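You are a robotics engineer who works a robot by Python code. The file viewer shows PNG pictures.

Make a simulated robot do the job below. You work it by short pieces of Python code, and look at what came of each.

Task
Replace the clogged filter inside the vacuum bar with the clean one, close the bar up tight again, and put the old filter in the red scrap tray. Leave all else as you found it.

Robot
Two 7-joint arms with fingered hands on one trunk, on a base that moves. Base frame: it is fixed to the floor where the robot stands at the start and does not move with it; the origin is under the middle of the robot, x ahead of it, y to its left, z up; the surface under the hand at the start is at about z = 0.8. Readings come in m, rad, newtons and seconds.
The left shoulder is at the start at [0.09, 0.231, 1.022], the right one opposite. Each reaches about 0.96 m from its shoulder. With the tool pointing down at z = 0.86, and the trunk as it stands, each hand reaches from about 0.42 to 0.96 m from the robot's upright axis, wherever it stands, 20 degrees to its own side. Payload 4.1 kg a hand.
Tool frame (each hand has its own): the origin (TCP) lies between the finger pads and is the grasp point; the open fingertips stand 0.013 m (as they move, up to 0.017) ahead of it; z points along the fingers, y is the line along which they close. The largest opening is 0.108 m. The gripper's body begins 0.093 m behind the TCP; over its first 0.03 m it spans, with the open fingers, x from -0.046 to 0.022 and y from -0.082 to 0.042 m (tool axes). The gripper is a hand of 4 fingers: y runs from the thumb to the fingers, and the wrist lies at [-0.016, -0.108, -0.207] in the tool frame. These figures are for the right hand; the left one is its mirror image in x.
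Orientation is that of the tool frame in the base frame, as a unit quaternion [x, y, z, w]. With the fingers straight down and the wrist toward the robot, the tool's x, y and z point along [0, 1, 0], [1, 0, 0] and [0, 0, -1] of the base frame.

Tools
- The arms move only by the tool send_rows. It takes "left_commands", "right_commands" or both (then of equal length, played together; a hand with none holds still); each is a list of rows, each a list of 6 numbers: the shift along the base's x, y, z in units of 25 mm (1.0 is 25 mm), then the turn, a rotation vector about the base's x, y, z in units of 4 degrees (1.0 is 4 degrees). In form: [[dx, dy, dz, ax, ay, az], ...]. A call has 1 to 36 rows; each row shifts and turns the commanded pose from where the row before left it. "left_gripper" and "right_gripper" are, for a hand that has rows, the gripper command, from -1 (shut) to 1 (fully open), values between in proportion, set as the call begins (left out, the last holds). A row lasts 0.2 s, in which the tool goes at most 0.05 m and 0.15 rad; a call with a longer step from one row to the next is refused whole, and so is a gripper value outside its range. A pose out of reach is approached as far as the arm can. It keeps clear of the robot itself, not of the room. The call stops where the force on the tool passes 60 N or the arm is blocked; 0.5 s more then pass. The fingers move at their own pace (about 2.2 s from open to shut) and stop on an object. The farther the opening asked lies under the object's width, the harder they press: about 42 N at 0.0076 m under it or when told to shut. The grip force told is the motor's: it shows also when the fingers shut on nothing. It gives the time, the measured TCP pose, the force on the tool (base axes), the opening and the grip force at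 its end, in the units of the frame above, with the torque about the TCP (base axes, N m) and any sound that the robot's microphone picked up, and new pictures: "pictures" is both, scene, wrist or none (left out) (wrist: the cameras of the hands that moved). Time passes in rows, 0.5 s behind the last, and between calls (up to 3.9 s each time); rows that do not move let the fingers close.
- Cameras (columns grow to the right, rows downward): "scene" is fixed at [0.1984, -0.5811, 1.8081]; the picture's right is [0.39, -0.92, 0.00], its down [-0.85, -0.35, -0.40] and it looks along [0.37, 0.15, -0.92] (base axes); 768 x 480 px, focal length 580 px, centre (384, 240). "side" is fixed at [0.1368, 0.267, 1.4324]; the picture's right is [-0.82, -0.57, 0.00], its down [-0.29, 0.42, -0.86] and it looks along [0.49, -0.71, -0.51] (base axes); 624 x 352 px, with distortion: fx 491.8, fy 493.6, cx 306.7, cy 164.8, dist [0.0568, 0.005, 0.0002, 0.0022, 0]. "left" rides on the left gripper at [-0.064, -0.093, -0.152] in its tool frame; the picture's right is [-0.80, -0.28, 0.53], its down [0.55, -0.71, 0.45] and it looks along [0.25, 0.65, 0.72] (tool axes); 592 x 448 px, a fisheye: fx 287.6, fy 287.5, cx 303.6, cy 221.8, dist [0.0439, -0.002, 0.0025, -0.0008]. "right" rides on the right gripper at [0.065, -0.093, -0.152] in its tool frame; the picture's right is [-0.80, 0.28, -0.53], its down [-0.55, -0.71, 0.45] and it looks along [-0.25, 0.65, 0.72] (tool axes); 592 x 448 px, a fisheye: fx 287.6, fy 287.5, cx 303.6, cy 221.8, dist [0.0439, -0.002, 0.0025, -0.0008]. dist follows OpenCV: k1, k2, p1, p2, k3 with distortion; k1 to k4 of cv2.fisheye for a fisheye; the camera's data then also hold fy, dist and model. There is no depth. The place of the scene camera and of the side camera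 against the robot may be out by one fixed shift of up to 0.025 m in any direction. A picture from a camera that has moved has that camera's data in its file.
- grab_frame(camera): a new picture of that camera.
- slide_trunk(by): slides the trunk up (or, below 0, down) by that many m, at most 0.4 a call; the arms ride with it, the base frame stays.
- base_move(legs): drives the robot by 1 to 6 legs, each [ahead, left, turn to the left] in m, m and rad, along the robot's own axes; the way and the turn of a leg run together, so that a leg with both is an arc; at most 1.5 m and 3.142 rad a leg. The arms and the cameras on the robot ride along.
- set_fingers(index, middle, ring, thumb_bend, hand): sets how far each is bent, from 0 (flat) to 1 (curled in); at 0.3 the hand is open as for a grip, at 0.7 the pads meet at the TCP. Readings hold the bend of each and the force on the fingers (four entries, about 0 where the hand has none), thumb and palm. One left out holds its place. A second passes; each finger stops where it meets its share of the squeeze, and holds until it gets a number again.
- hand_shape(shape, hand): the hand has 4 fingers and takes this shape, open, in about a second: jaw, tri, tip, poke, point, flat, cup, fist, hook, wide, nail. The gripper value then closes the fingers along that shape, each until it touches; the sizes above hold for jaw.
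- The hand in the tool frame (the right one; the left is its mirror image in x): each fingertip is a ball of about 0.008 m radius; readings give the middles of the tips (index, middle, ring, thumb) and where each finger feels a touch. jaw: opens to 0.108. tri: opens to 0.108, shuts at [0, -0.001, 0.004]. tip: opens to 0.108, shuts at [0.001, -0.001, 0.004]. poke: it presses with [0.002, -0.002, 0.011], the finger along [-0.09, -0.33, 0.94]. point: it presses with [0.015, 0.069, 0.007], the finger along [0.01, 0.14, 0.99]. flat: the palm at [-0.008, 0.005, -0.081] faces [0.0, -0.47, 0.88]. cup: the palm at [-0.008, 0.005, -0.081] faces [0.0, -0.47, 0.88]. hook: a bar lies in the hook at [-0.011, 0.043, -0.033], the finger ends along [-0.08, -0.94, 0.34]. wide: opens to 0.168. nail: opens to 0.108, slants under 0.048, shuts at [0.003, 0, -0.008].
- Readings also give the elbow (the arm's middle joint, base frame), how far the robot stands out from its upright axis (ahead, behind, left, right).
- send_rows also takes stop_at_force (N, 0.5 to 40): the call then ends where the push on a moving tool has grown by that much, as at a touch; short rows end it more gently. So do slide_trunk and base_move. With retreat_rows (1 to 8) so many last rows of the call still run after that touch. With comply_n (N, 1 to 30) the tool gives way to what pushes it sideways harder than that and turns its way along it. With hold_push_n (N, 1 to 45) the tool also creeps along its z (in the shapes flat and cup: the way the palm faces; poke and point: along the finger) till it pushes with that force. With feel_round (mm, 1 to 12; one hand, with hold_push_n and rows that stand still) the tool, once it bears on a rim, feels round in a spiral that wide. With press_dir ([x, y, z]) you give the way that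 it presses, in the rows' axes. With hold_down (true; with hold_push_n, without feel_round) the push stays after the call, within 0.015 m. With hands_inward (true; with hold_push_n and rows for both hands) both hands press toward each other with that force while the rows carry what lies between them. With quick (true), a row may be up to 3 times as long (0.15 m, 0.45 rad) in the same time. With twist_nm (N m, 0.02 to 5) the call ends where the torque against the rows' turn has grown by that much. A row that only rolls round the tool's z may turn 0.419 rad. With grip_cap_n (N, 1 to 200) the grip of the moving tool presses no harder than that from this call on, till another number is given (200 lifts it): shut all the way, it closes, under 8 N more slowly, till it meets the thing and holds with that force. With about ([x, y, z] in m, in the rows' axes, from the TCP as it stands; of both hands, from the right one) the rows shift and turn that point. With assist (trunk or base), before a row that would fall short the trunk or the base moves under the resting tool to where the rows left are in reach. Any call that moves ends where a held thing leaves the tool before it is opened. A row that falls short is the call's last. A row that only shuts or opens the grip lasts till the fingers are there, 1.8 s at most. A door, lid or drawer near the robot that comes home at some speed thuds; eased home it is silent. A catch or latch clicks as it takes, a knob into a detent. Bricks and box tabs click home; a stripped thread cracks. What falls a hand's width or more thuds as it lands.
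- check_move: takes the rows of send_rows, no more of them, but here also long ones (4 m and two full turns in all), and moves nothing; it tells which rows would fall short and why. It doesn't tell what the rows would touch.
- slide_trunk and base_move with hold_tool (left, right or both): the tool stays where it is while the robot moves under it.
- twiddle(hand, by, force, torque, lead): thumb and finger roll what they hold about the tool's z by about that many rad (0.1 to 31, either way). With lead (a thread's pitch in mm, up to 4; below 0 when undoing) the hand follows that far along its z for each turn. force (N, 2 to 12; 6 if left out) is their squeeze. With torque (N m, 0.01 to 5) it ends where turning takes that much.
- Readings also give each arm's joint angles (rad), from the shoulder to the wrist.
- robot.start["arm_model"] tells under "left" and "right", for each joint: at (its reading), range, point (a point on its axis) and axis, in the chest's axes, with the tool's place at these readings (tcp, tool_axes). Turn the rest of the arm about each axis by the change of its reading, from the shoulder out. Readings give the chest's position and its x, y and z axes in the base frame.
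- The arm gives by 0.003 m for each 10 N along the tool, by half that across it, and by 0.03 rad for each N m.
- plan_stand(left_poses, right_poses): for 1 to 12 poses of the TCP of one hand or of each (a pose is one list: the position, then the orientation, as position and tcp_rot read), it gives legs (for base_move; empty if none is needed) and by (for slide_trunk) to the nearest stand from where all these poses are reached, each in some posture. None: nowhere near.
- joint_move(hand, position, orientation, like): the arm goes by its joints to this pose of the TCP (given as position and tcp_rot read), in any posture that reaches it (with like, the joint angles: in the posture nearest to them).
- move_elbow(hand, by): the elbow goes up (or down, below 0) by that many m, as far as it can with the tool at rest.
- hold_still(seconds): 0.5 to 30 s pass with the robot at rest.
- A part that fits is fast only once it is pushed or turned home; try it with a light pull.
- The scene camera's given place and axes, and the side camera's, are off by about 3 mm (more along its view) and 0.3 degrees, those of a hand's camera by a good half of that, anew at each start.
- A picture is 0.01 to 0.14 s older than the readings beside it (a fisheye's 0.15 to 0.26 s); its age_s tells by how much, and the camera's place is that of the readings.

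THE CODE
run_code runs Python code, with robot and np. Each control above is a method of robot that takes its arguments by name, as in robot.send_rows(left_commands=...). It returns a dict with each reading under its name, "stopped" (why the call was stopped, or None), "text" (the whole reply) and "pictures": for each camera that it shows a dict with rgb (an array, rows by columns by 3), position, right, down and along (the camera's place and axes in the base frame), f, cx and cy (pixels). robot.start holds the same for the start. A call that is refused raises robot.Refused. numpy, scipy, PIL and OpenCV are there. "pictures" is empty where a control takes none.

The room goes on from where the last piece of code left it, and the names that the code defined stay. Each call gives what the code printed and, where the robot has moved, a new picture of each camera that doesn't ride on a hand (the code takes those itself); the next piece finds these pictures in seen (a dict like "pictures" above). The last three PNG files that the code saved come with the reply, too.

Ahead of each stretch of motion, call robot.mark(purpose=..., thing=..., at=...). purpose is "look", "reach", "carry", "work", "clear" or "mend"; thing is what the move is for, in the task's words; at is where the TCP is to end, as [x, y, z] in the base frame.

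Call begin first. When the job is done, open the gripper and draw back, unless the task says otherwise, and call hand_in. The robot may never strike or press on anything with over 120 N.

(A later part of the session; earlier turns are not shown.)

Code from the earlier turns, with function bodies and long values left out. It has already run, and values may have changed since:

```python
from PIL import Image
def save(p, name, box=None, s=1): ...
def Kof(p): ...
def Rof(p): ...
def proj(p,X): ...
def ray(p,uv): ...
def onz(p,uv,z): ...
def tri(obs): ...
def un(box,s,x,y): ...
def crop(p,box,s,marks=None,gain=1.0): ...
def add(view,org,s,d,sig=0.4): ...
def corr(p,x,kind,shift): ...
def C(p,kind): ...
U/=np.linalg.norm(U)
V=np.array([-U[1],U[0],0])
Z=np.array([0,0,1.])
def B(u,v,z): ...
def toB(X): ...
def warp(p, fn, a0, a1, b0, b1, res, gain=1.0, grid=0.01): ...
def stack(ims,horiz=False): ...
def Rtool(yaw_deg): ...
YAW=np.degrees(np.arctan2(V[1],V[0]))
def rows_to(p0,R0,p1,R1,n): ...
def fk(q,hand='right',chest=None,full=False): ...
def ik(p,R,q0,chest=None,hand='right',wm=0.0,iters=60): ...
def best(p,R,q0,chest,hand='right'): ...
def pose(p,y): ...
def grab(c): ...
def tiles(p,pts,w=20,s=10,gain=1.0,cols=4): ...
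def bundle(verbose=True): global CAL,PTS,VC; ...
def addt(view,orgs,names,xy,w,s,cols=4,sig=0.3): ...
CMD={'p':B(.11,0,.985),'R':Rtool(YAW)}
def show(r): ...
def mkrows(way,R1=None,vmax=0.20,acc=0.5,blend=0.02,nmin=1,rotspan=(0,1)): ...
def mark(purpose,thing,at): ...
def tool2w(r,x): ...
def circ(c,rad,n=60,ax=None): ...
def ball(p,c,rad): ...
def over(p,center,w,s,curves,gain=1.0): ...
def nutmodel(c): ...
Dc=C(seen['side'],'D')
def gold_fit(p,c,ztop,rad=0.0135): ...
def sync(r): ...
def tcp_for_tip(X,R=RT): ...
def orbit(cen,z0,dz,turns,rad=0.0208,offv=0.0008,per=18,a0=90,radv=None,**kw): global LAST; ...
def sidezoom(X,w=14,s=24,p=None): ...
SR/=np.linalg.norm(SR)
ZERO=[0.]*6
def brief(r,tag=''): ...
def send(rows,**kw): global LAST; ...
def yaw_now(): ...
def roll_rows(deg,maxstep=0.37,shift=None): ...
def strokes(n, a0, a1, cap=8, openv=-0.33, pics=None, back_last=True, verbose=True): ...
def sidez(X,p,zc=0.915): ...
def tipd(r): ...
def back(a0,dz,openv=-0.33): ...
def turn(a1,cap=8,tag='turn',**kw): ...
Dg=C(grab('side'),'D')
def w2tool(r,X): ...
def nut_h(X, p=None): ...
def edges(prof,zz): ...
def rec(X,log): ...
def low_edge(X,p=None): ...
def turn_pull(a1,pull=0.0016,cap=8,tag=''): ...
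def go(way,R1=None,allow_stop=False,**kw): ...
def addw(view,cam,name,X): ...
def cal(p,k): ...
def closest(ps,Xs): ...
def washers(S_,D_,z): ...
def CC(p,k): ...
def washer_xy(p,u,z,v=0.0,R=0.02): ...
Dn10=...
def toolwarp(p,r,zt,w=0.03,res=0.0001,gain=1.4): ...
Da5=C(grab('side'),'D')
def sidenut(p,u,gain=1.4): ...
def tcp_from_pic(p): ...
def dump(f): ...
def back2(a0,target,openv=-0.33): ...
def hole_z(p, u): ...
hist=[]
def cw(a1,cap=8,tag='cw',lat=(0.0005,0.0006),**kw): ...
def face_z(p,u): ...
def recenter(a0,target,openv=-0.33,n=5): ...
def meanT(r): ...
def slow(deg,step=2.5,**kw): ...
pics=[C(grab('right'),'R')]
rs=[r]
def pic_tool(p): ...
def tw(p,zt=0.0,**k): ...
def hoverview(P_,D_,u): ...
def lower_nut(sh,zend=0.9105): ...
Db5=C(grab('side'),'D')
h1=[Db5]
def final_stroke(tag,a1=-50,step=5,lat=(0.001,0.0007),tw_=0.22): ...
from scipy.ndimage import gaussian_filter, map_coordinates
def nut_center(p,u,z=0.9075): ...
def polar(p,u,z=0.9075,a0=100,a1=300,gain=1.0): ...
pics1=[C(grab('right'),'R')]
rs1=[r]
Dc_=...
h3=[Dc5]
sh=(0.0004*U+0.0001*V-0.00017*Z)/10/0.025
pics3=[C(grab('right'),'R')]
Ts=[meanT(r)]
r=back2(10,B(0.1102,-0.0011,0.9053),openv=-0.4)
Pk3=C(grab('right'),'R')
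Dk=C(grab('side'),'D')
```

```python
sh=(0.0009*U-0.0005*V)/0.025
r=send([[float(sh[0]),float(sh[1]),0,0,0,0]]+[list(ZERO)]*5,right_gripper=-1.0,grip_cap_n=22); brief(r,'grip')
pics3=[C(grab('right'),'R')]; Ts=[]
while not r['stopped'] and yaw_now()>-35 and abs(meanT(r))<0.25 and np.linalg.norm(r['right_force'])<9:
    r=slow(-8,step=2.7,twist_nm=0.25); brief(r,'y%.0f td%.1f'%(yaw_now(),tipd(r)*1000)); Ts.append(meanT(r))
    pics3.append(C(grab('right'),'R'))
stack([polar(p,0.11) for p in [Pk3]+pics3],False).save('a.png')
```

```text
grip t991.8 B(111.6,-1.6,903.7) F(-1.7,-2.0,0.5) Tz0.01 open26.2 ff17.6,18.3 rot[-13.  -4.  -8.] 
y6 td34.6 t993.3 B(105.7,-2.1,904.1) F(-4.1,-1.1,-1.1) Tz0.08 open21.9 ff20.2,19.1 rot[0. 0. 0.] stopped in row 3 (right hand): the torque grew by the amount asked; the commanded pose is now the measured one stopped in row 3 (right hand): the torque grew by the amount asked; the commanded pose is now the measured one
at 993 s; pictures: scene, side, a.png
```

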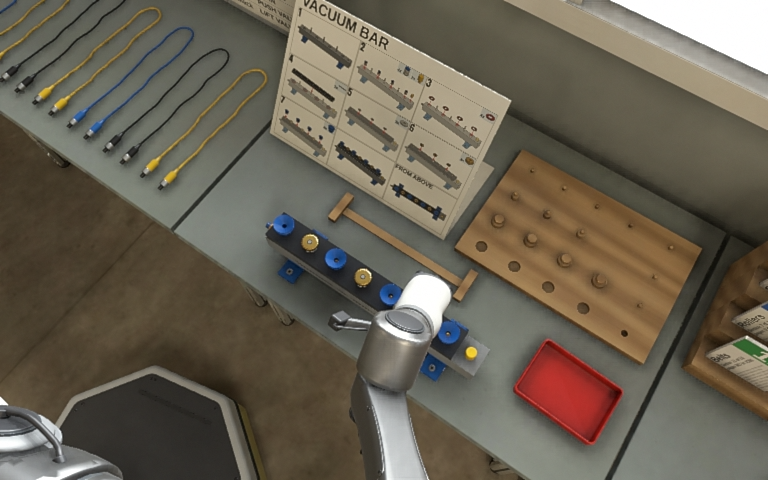

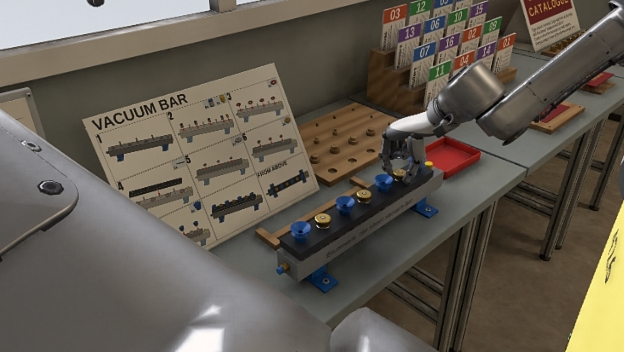

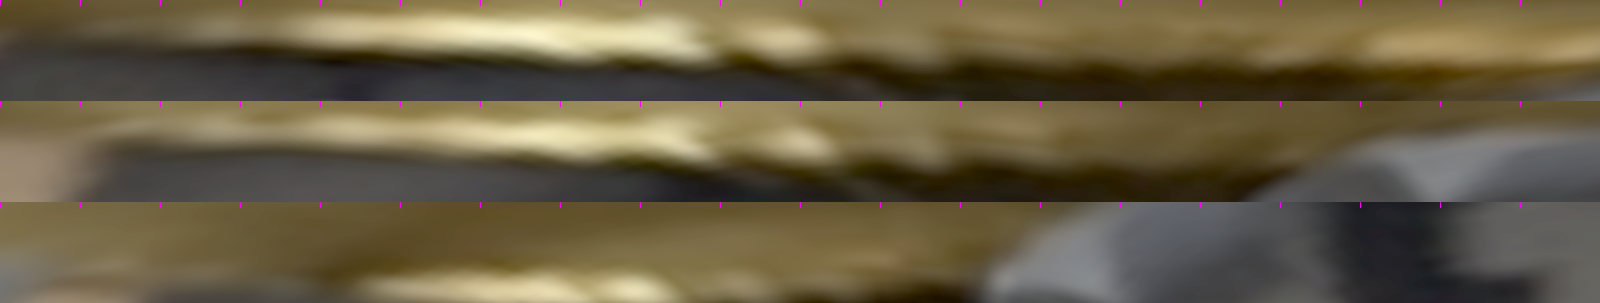

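```python
mark('clear','thumb nut',B(0.108,0.0,0.95))
r=send([ZERO],right_gripper=-0.33,grip_cap_n=8); brief(r,'open')
if not r['stopped']:
    mark('reach','thumb nut',B(0.001,0.0,0.906))
    p0=CMD['p'].copy()
    r=go([p0+0.046*Z,B(0.001,0.0,0.95),B(0.001,0.0,0.922)],R1=Rtool(YAW+10),vmax=0.2,blend=0.015,rotspan=(0.1,0.8))
    Pd=C(grab('right'),'R'); Dd_=C(grab('side'),'D')
    print(toB(pic_tool(Pd)['right_position']),face_z(Dd_,0.11),face_z(Dd_,-0.11))
    stack([warp(Pd,lambda a,b:B(a,b,0.9078),-0.025,0.025,-0.025,0.025,0.0001,grid=0.005,gain=1.3),sidenut(Dd_,0),sidenut(Dd_,0.11)],True).save('a.png')
```

```text
open t995.3 B(105.5,-1.9,903.9) F(0.9,0.3,-0.2) Tz0.01 open37.4 ff0.0,0.0 rot[0. 0. 0.] 
t 998.1 stop None | pos [ 0.4969 -0.418   0.9213] B [0.0018 0.0002 0.9213] | cmdB [0.001 0.    0.922] | F [0.3, 0.2, 0.3] T [-0.04, 0.01, 0.0] | open 0.0378 grip 0.1 [0.1, 0.0, 0.0, 0.0, 0.0, 0.0]
   q [0.532, 1.682, -1.18, 2.316, 0.379, -0.754, 1.482] tips [0.0003, 0.0268, 0.0045] [-0.0022, -0.0274, 0.0035] rotErr [ 2.8 -2.9 -5. ]
   >> right joints allow a turn about the tool's z of: [1.745, -0.524]
[0.0009 0.     0.9231] 898.0 897.0
at 998 s; pictures: scene, side, a.png
```

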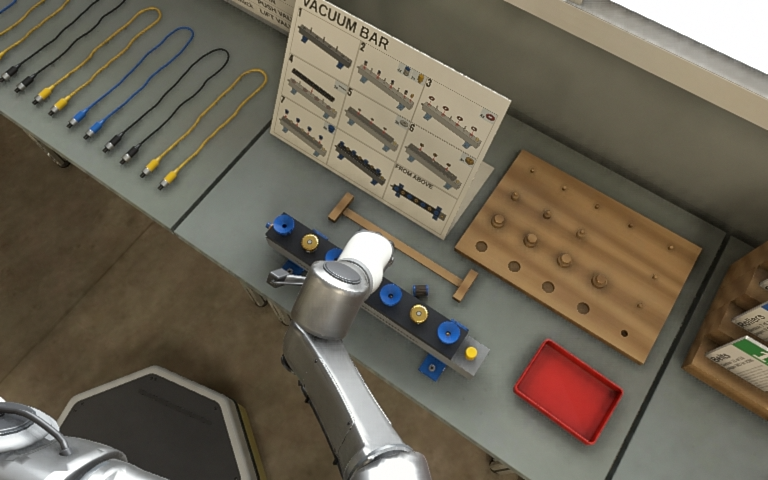

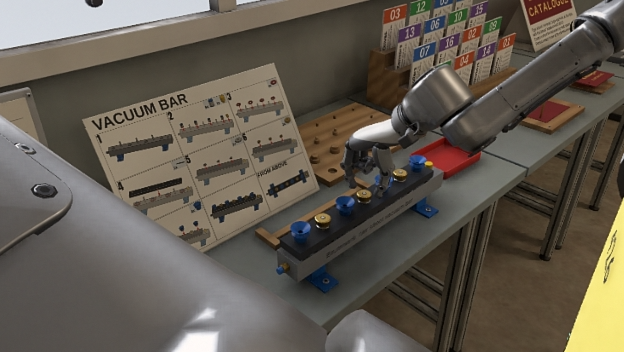

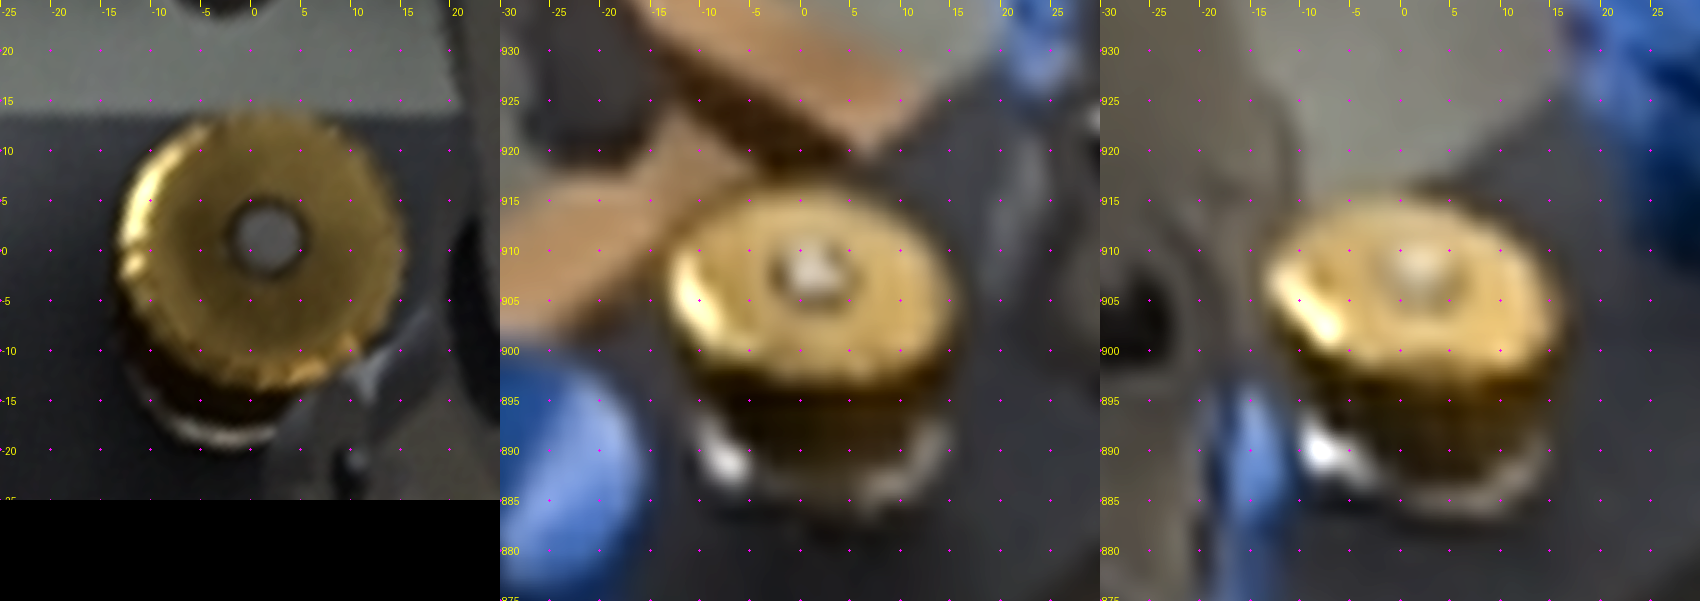

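```python
r=go([B(0.0021,0.0008,0.914),B(0.0021,0.0008,0.9058)],vmax=0.05,blend=0.002)
mark('work','thumb nut',B(0.002,0.0008,0.906))
r=send([ZERO]*4,right_gripper=-1.0,grip_cap_n=20); brief(r,'grip')
pics2=[C(grab('right'),'R')]; Ts=[]
while not r['stopped'] and yaw_now()>-10 and abs(meanT(r))<0.22 and np.linalg.norm(r['right_force'])<9:
    r=slow(-8,step=2,twist_nm=0.22); brief(r,'y%.0f td%.1f'%(yaw_now(),tipd(r)*1000)); Ts.append(meanT(r))
    pics2.append(C(grab('right'),'R'))
stack([polar(p,0.0) for p in [Pd]+pics2],False).save('a.png')
stack([tw(p,-0.002,w=0.02) for p in pics2],True).save('b.png')
```

```text
t 999.1 stop None | pos [ 0.4979 -0.4188  0.9062] B [0.0023 0.0014 0.9062] | cmdB [0.0021 0.0008 0.9058] | F [0.5, -0.1, -0.4] T [-0.02, 0.01, -0.01] | open 0.0378 grip 0.0 [0.0, 0.0, 0.1, 0.0, 0.0, 0.1]
   q [0.508, 1.649, -1.183, 2.285, 0.342, -0.745, 1.491] tips [0.0003, 0.0268, 0.0045] [-0.0022, -0.0274, 0.0035] rotErr [ 1.4 -4.3 -5. ]
   >> right joints allow a turn about the tool's z of: [1.745, -0.524]
grip t1001.0 B(4.2,2.0,906.4) F(4.1,0.8,0.1) Tz-0.05 open23.5 ff17.5,17.7 rot[-1. -4. -5.] 
y2 td36.2 t1002.3 B(4.6,1.8,906.6) F(4.1,0.5,0.2) Tz0.07 open22.7 ff17.9,17.6 rot[-6. -2.  0.] 
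y-6 td36.2 t1003.6 B(4.7,0.8,906.4) F(4.2,-2.4,2.2) Tz0.10 open22.8 ff18.9,20.5 rot[-10.   0.  -3.] 
y-14 td36.2 t1004.9 B(4.6,0.6,906.4) F(4.1,-3.4,0.8) Tz0.07 open22.7 ff18.2,21.6 rot[-3.  1.  4.]
at 1005 s; pictures: scene, side, a.png, b.png
```

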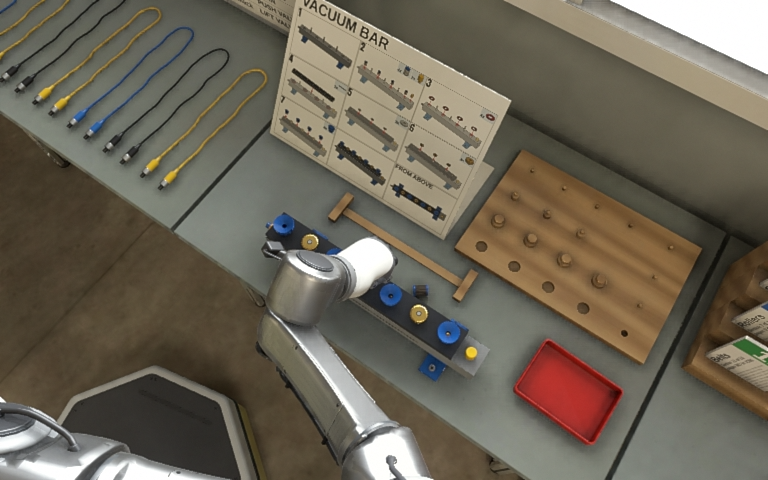

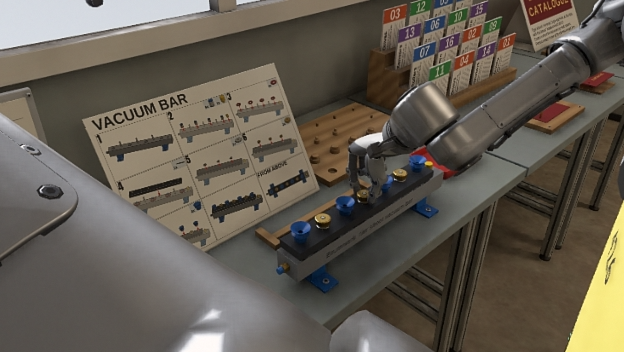

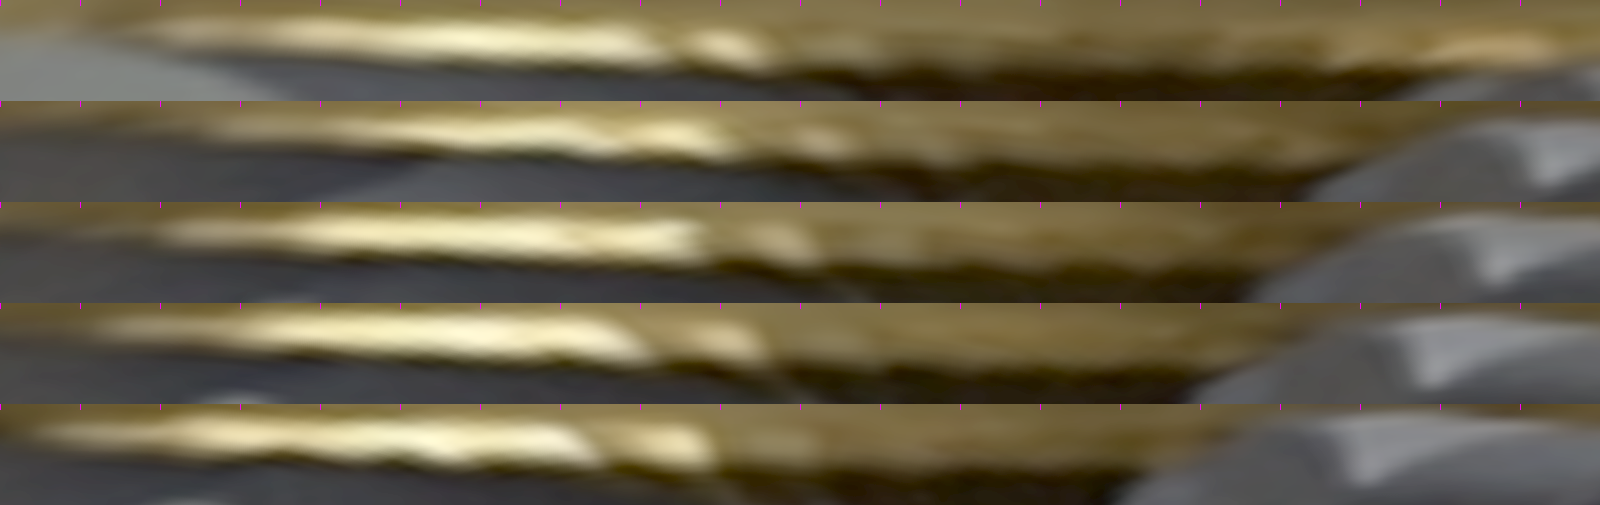

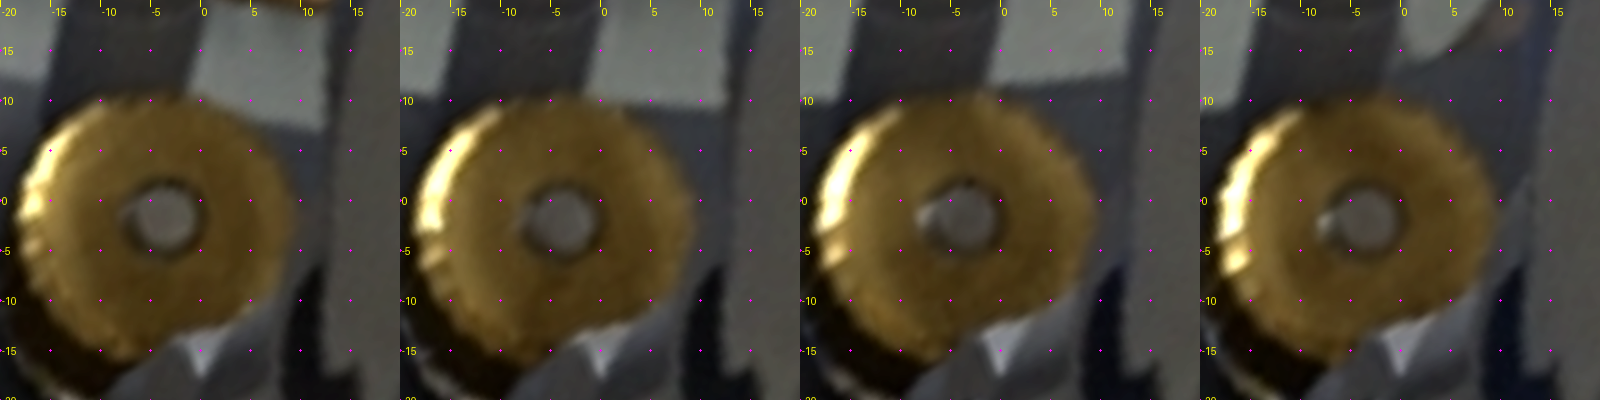

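```python
def slow2(deg,sh,n=4,**kw):
    s=np.array(sh)/n/0.025
    return send([[float(s[0]),float(s[1]),float(s[2]),0.0,0.0,float(deg/n/4)]]*n,**kw)
k=0
while not r['stopped'] and yaw_now()>-42 and abs(meanT(r))<0.24 and np.linalg.norm(r['right_force'])<10:
    r=slow2(-8,(-0.0002*V if k<3 else 0*V),twist_nm=0.22); k+=1
    brief(r,'y%.0f td%.1f'%(yaw_now(),tipd(r)*1000)); Ts.append(meanT(r))
    pics2.append(C(grab('right'),'R'))
stack([polar(p,0.0,a0=80,a1=280) for p in pics2[2:]],False).save('a.png')
stack([tw(p,-0.002,w=0.02) for p in pics2[3:]][-4:],True).save('b.png')
```

```text
y-22 td37.5 t1006.2 B(4.5,1.0,905.8) F(5.6,-3.9,-0.6) Tz0.04 open23.4 ff17.6,20.7 rot[-3.  5.  4.] 
y-29 td36.7 t1009.0 B(2.3,0.9,905.5) F(-0.7,-1.0,-1.6) Tz0.21 open20.2 ff18.8,20.4 rot[0. 0. 0.] stopped in row 4 (right hand): the torque grew by the amount asked; the commanded pose is now the measured one stopped in row 4 (right hand): the torque grew by the amount asked; the commanded pose is now the measured one
at 1009 s; pictures: scene, side, a.png, b.png
```

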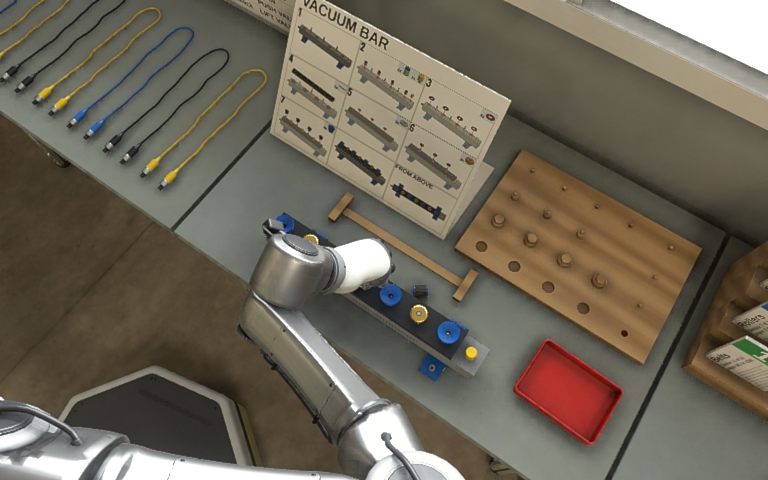

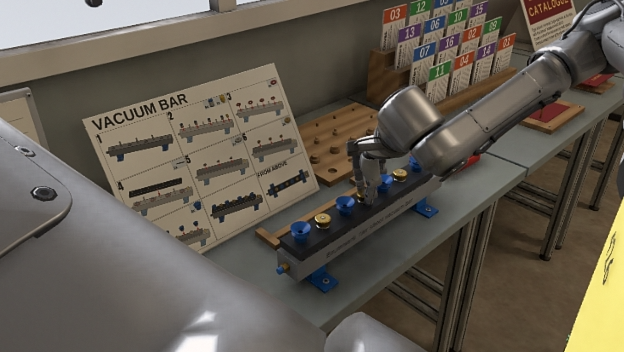

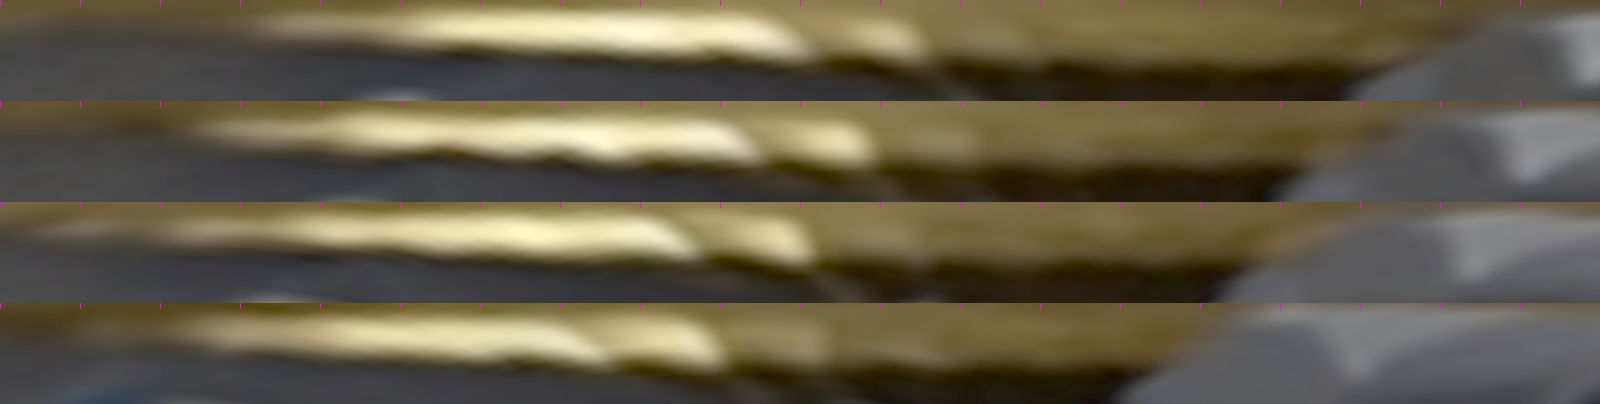

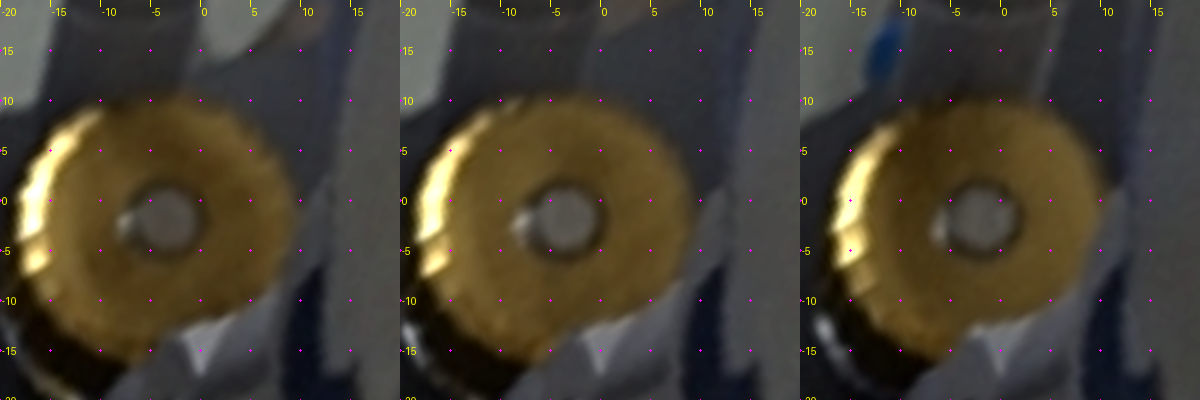

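```python
print(r['right_fingertips'],r['right_touch'])
for q in rs1: print(q['right_fingertips'][0],q['right_fingertips'][3],q['right_wrist_torque'][2])
mark('clear','thumb nut',B(0.002,0.0,0.906))
r=send([ZERO]*2,right_gripper=-0.33,grip_cap_n=8); brief(r,'open')
Pe=C(grab('right'),'R')
stack([polar(p,0.0,a0=80,a1=280) for p in (pics2[-1],Pe)],False).save('a.png')
stack([tw(p,-0.002,w=0.02) for p in (pics2[-1],Pe)],True).save('b.png')
```

```text
[[0.0005, 0.0167, 0.0035], [-0.0096, -0.0023, -0.0642], [-0.0271, -0.0049, -0.0715], [-0.0005, -0.02, 0.0036]] [[0.0003, 0.0133, 0.0037], None, None, [0.0, -0.0144, 0.0033]]
[-0.0008, 0.019, 0.0035] [-0.0011, -0.0193, 0.0017] -0.11
[-0.0001, 0.0182, 0.0029] [-0.0005, -0.0192, 0.0026] 0.04
[-0.0001, 0.0182, 0.0029] [-0.0005, -0.0192, 0.0026] 0.1
[0.0037, 0.0183, 0.0039] [-0.0013, -0.0186, 0.002] 0.07
[0.0052, 0.0176, 0.0044] [-0.0013, -0.0186, 0.002] 0.18
[0.003, 0.0179, 0.0043] [0.0003, -0.0182, 0.0016] 0.06
[0.0021, 0.0181, 0.0045] [-0.0004, -0.0173, 0.0021] 0.19
open t1011.2 B(1.9,0.7,906.6) F(0.8,-1.1,0.4) Tz0.01 open37.5 ff0.0,0.0 rot[-0. -0. -8.]
at 1011 s; pictures: scene, side, a.png, b.png
```

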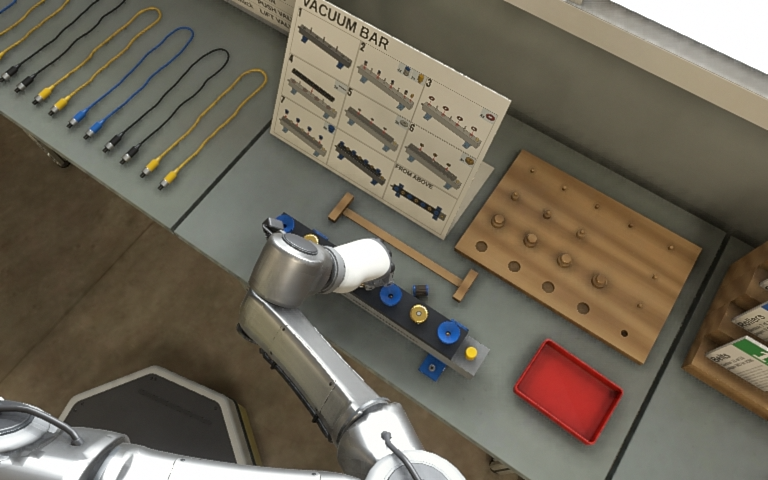

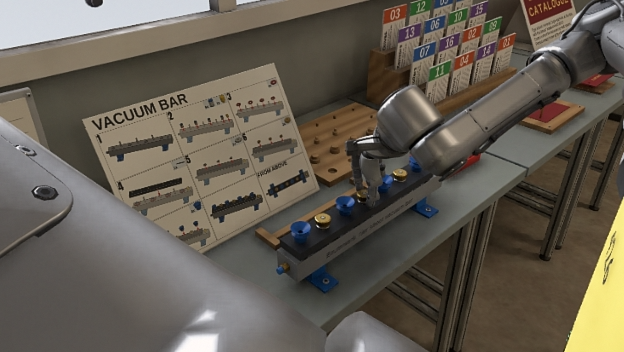

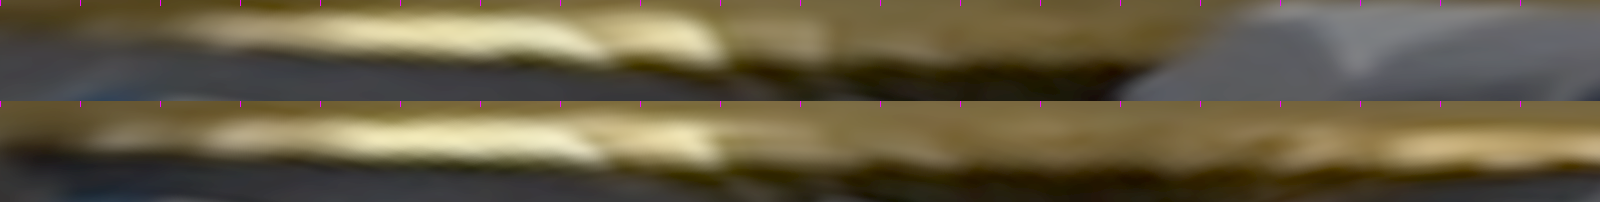

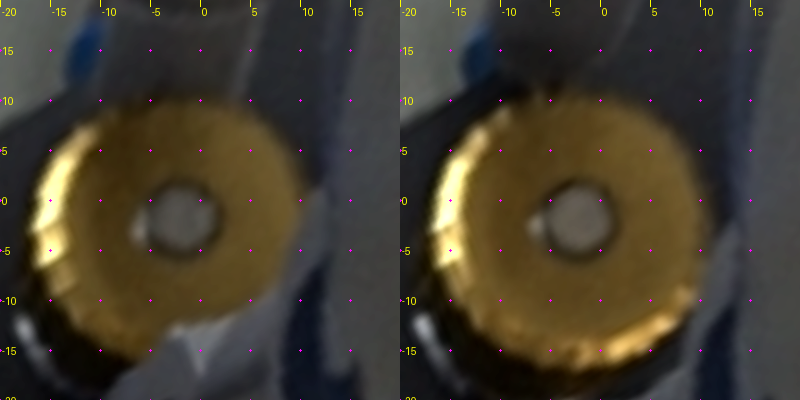

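```python
Dnow=C(grab('side'),'D')
def patch_shift(p,ref,X,hw,hh):
    c=proj(ref,X.reshape(1,3))[0]; x,y=int(round(c[0])),int(round(c[1]))
    def g(q): 
        a=q['rgb'][y-hh-3:y+hh+3,x-hw-3:x+hw+3].astype(np.float32)
        return np.stack([gaussian_filter(np.log(a[...,k]+15),0.8) for k in range(3)],2)
    A=g(ref); Bm=g(p); d=np.zeros(2)
    yy,xx=np.mgrid[3:A.shape[0]-3,3:A.shape[1]-3].astype(float)
    gy,gx=np.gradient(A,axis=(0,1))
    J=[gx[3:-3,3:-3].ravel(),gy[3:-3,3:-3].ravel()]
    for k in range(3):
        e=np.zeros(A[3:-3,3:-3].shape); e[...,k]=1; J.append(e.ravel())
    J.append((A[3:-3,3:-3]-A[3:-3,3:-3].mean((0,1))).ravel())
    J=np.array(J).T
    for it in range(8):
        Bw=np.stack([map_coordinates(Bm[...,k],[yy+d[1],xx+d[0]],order=3,mode='nearest') for k in range(3)],2)
        s=np.linalg.lstsq(J,(A[3:-3,3:-3]-Bw).ravel(),rcond=None)[0]; d+=s[:2]
    return d
PA={'cupL':(B(-0.165,0,0.908),11,11),'covL':(B(-0.189,0.0,0.882),12,8),'fit':(B(-0.205,0,0.85),8,7),'foot':(B(-0.135,-0.045,0.807),14,10),'cup4':(B(0.165,0,0.908),8,7),'plug':(B(0.21,0,0.88),5,5),'foot2':(B(0.145,-0.045,0.807),11,8),'nut1':(B(-0.11,0,0.905),9,7)}
ref=Dn10
seq=[('Dc',Dc),('Da5',Da5),('h_a',hist[5]),('h_b',hist[-1]),('Db5',Db5),('h1a',h1[6]),('h1b',h1[-1]),('Dc_',Dc_),('h3a',h3[5]),('h3b',h3[-2]),('Dd_',Dd_),('now',Dnow)]
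print('      '+'  '.join('%-12s'%k for k in PA))
for n_,p in seq:
    print('%-5s'%n_,'  '.join('%5.2f,%5.2f '%tuple(patch_shift(p,ref,*v)) for v in PA.values()))
im=crop(Dnow,(260,140,450,300),6,marks=[proj(Dnow,v[0].reshape(1,3))[0] for v in PA.values()],gain=1.3); im.save('a.png')
```

```text
cupL          covL          fit           foot          cup4          plug          foot2         nut1        
Dc    -0.60, 0.11   -0.49, 0.28   -0.03,-0.02    0.05,-0.12    0.84,-1.49   -0.47,-0.14   -0.01,-0.03    0.19,-3.86 
Da5    0.05,-0.04   -0.11,-0.03   -0.02, 0.03    0.07,-0.05    0.01,-0.04    0.04, 0.03    0.03,-0.04    0.03,-0.23 
h_a    0.02,-0.02   -0.11,-0.03    0.17,-0.25    0.07,-0.04    0.04,-0.02    0.02,-0.02    0.05,-0.01    0.02,-0.21 
h_b    0.03,-0.04   -0.12,-0.01    0.26,-0.43    0.02,-0.09    0.05,-0.03    0.03, 0.00    0.03, 0.00    0.02,-0.19 
Db5   -0.00, 0.06    0.02, 0.05   -0.01, 0.01    0.02,-0.07    0.11, 0.12    0.00, 0.03    0.00,-0.02   -0.08, 3.57 
h1a    0.04,-0.13   -0.02,-0.01   -0.01,-0.03   -0.03,-0.08    0.13, 0.05   -0.08, 0.28    0.06, 0.00   -0.06, 5.73 
h1b    0.10,-0.17    0.01,-0.00    0.00,-0.01   -0.03,-0.11    0.03, 0.09   -0.41, 0.65    0.01,-0.02    0.78,-2.04 
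Dc_    0.14, 0.03    0.02, 0.06    0.02, 0.02    0.01,-0.11   -0.06,-0.09   -0.14, 0.14    0.02,-0.01    0.30,-3.81 
h3a    0.09, 0.01   -0.01, 0.04    0.04, 0.05    0.11,-0.12    1.06, 0.42   -0.42,-0.17    0.01,-0.03    0.30,-3.90 
h3b    0.09,-0.01   -0.03, 0.05   -0.00, 0.01    0.09,-0.10    2.28, 0.14   -0.60,-0.30    0.06,-0.02    0.29,-3.92 
Dd_    0.11, 0.05   -0.06, 0.04    0.00,-0.00   -0.03,-0.01   -0.01, 0.05   -0.01, 0.07    0.01,-0.04    0.25,-2.87 
now    0.11, 0.05   -0.08,-0.02   -0.00,-0.03   -0.11,-0.05   -0.19, 0.28    0.44, 0.37    0.04, 0.00    0.44,-3.03
at 1011 s; pictures: a.png
```

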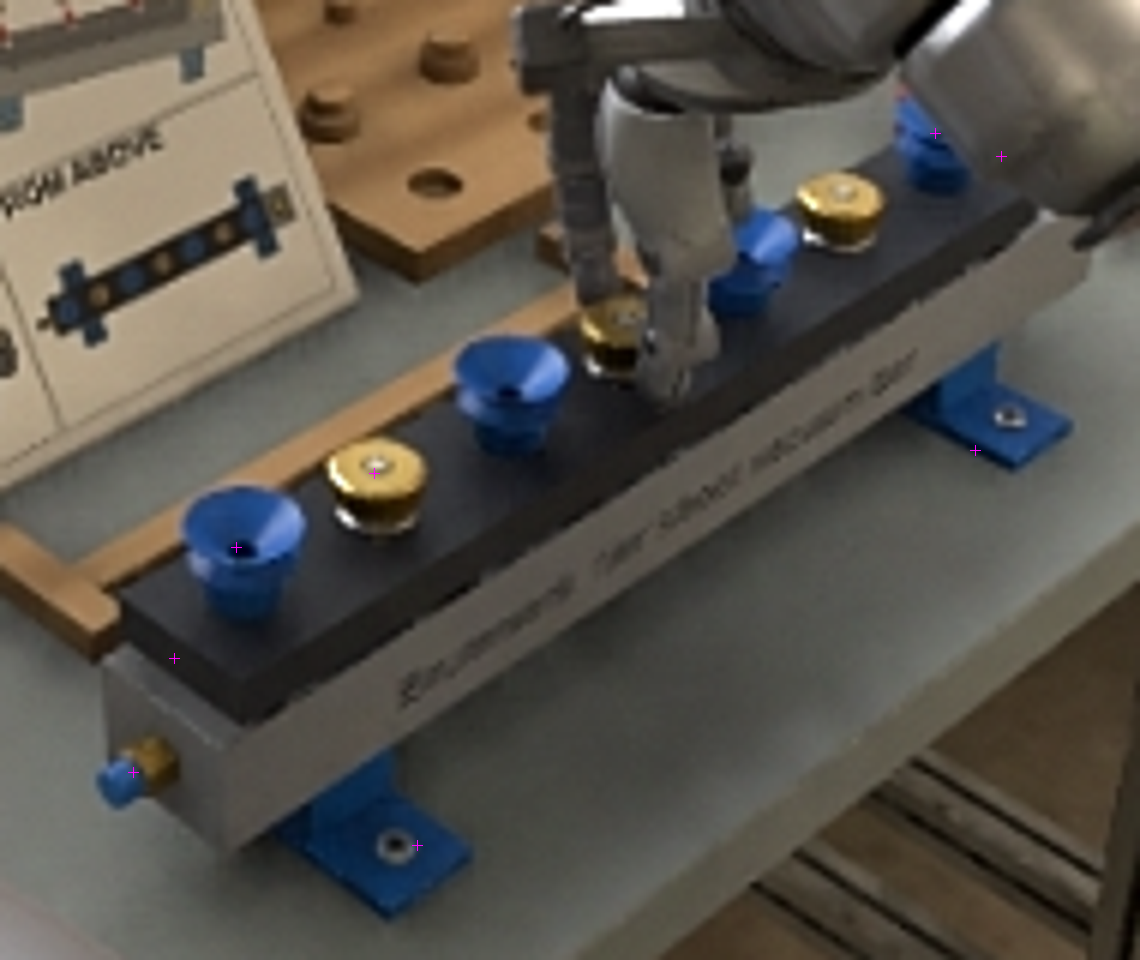

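```python
D0c=CC(Dc,'D'); Dg0=CC(Dg,'D')
for u in (-0.11,0,0.11):
    print(u,'start',round(face_z(D0c,u),1),round(face_z(Dg0,u),1),'now',[round(face_z(p,u),1) for p in (Dd_,Dnow,Dc_)])
for n_,p in (('Dg',Dg0),('Dc_',Dc_),('h3',h3[-1]),('Dd_',Dd_),('now',Dnow)):
    print(n_,'  '.join('%5.2f,%5.2f '%tuple(patch_shift(p,D0c,*v)) for v in [(B(u,0,0.905),7,6) for u in (-0.11,0,0.11)]+[PA['fit'],PA['foot'],PA['foot2'],PA['cupL'],PA['covL']]))
stack([stack([warp(p,lambda a,b:B(u,0,0)+a*SR+b*Z,-0.022,0.022,0.88,0.922,0.0001,gain=1.3,grid=0.005) for u in (-0.11,0,0.11)],True) for p in (D0c,Dd_)],False).save('a.png')
```

```text
-0.11 start 897.0 897.1 now [np.float64(897.0), np.float64(897.0), np.float64(897.0)]
0 start 897.3 897.3 now [np.float64(897.4), np.float64(897.7), np.float64(897.1)]
0.11 start 898.3 895.5 now [np.float64(898.0), np.float64(898.0), np.float64(895.5)]
Dg -0.02,-0.05    0.04,-0.00   -2.72, 0.94   -0.00,-0.02    0.01, 0.07    0.02, 0.03    0.03,-0.03   -0.06,-0.00 
Dc_  0.01, 0.02    0.06, 0.12   -1.84, 0.85    0.05, 0.04   -0.04, 0.01    0.04, 0.03    0.74,-0.08    0.54,-0.20 
h3  0.04, 0.04   -0.02, 0.03   -0.04,-0.01   -0.03,-0.07    0.01, 0.08    0.09, 0.05    0.71,-0.04    0.50,-0.20 
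Dd_ -0.14,-0.11    0.02,-0.01    0.26, 0.16    0.03, 0.02   -0.06, 0.09    0.02,-0.00    0.73,-0.08    0.45,-0.22 
now -0.10,-0.12   -0.58,-0.26    0.17, 0.14    0.03,-0.01   -0.14, 0.03    0.07, 0.04    0.75,-0.08    0.44,-0.28
at 1011 s; pictures: a.png
```

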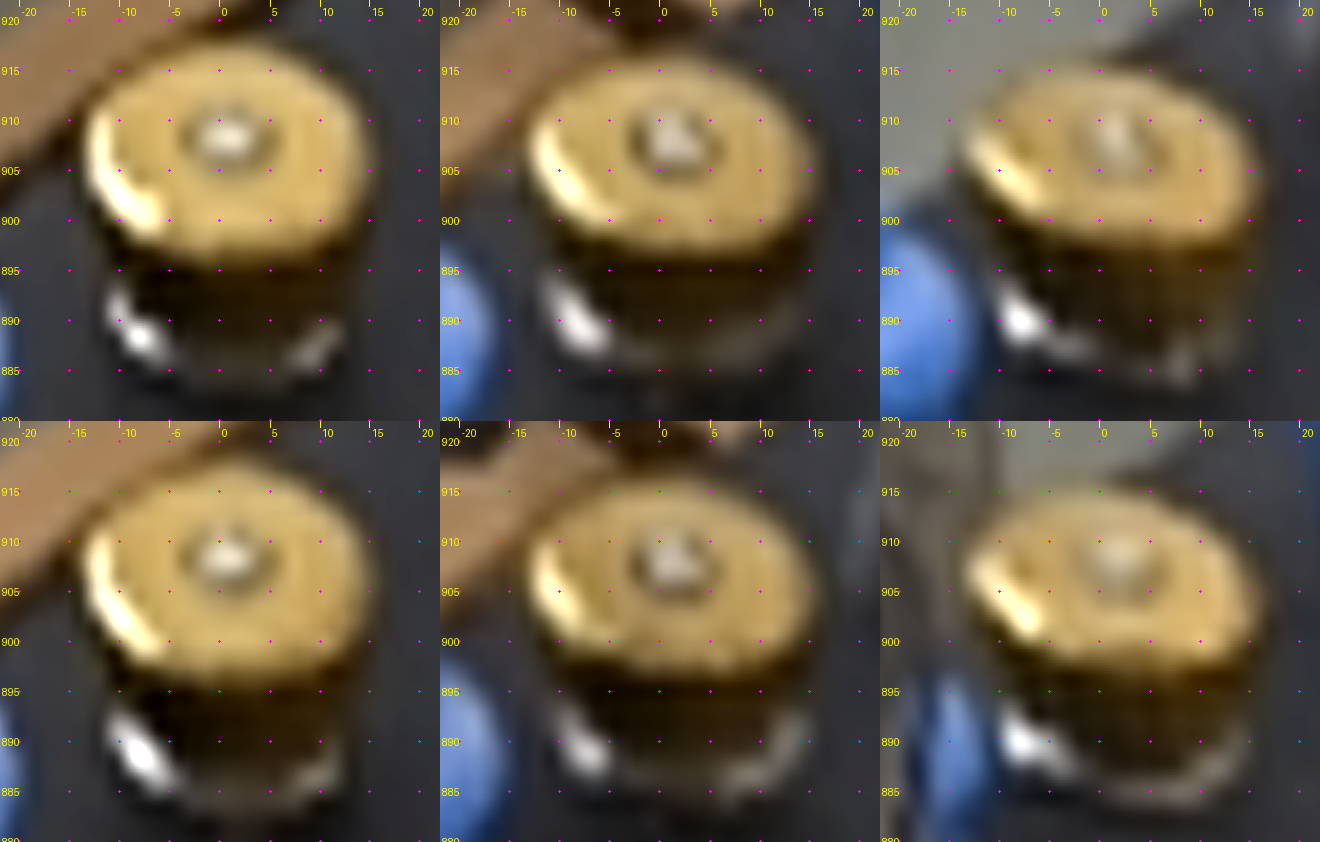

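```python
stack([stack([tw(p,-0.002,w=0.026,res=0.0002) for p in pics],True),stack([tw(p,-0.002,w=0.026,res=0.0002) for p in pics1],True),stack([tw(p,-0.002,w=0.026,res=0.0002) for p in pics2],True)],False).save('a.png')
for q in rs: print(q['right_finger forces'],q['right_force'],q['right_wrist_torque'],q['right_fingertips'][0])
```

```text
[15.8, 0.1, 0.1, 0.0, 14.6, 0.1] [1.5, 0.1, 0.1] [0.0, -0.03, 0.09] [-0.0009, 0.0193, 0.0044]
[15.2, 0.0, 0.1, 0.1, 13.6, 0.0] [0.0, -1.7, 0.8] [0.02, 0.0, 0.01] [-0.0009, 0.0193, 0.0044]
[17.7, 0.0, 0.0, 0.0, 13.3, 0.0] [4.2, -0.3, -0.4] [-0.03, -0.06, 0.09] [-0.0009, 0.0193, 0.0044]
[17.8, 0.1, 0.0, 0.1, 14.3, 0.1] [3.4, -0.8, 1.1] [0.02, -0.06, 0.15] [-0.0009, 0.0193, 0.0044]
[18.4, 0.0, 0.0, 0.1, 15.4, 0.0] [2.6, -1.2, 0.1] [-0.02, -0.02, 0.21] [-0.0009, 0.0193, 0.0044]
[18.5, 0.1, 0.0, 0.1, 15.9, 0.0] [2.4, -1.8, 0.4] [-0.03, -0.05, 0.23] [-0.0009, 0.0193, 0.0044]
[20.0, 0.0, 0.0, 0.0, 15.8, 0.1] [4.5, -0.7, 0.0] [0.02, -0.07, 0.27] [-0.0009, 0.0193, 0.0044]
at 1011 s; pictures: a.png
```

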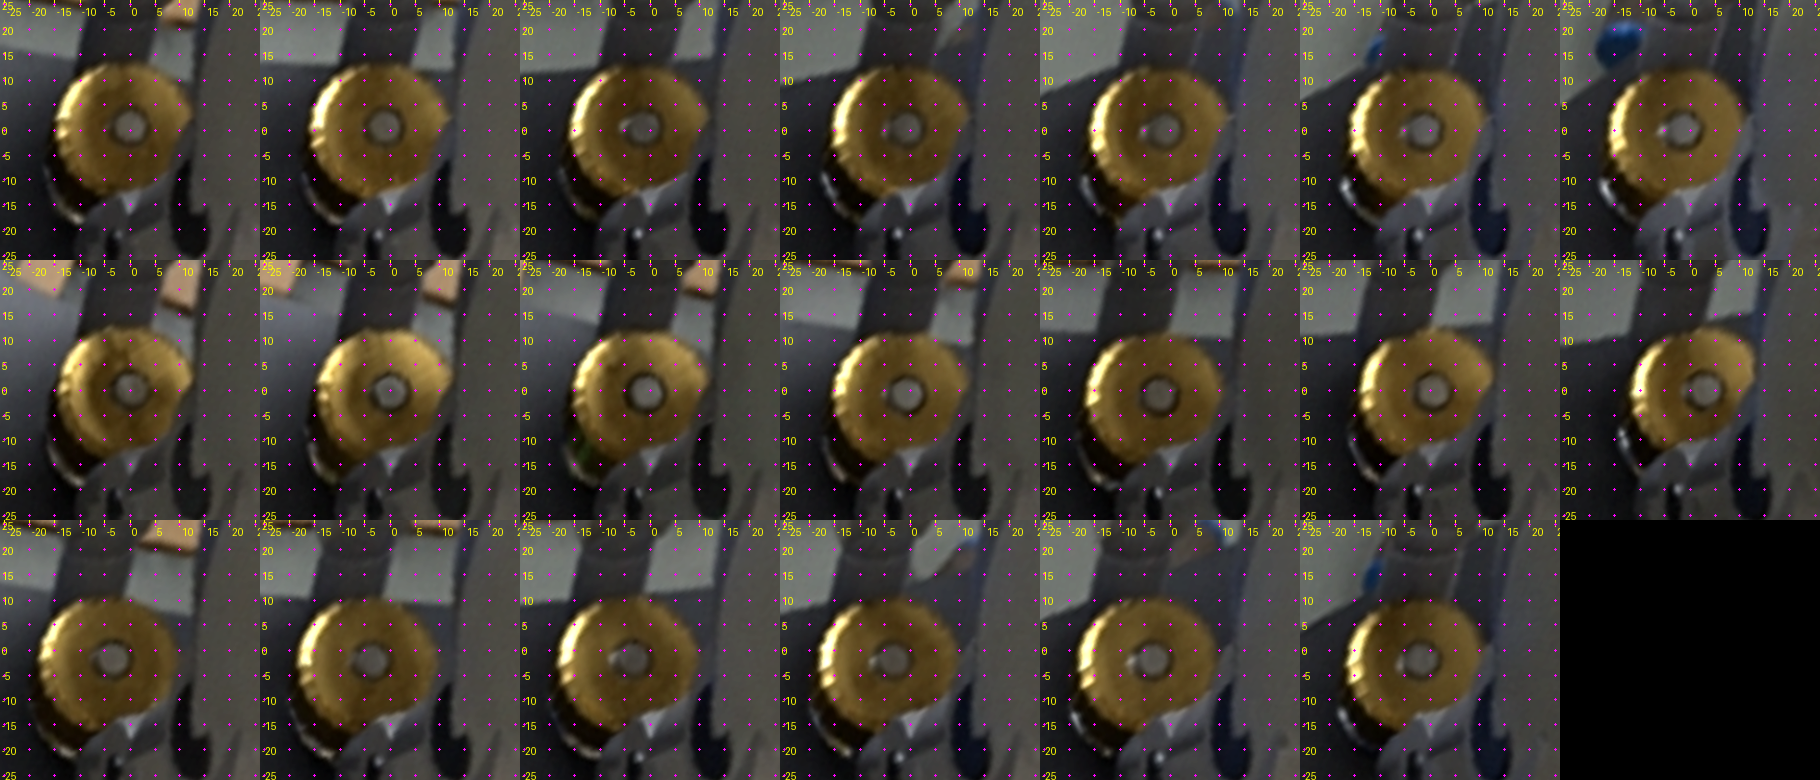

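```python
r=robot.hold_still(seconds=8)
Pe2=C(grab('right'),'R')
stack([polar(p,0.0,a0=120,a1=320) for p in (Pe,Pe2)],False).save('a.png')
a=Pe['rgb'].astype(float); b=Pe2['rgb'].astype(float)
d=np.clip(128+4*(b-a),0,255).astype(np.uint8)
stack([crop(Pe2,(260,240,340,320),8,gain=1.5),Image.fromarray(d[240:320,260:340]).resize((640,640),Image.BICUBIC)],True).save('b.png')
```

```text
at 1019 s; pictures: scene, side, a.png, b.png
```

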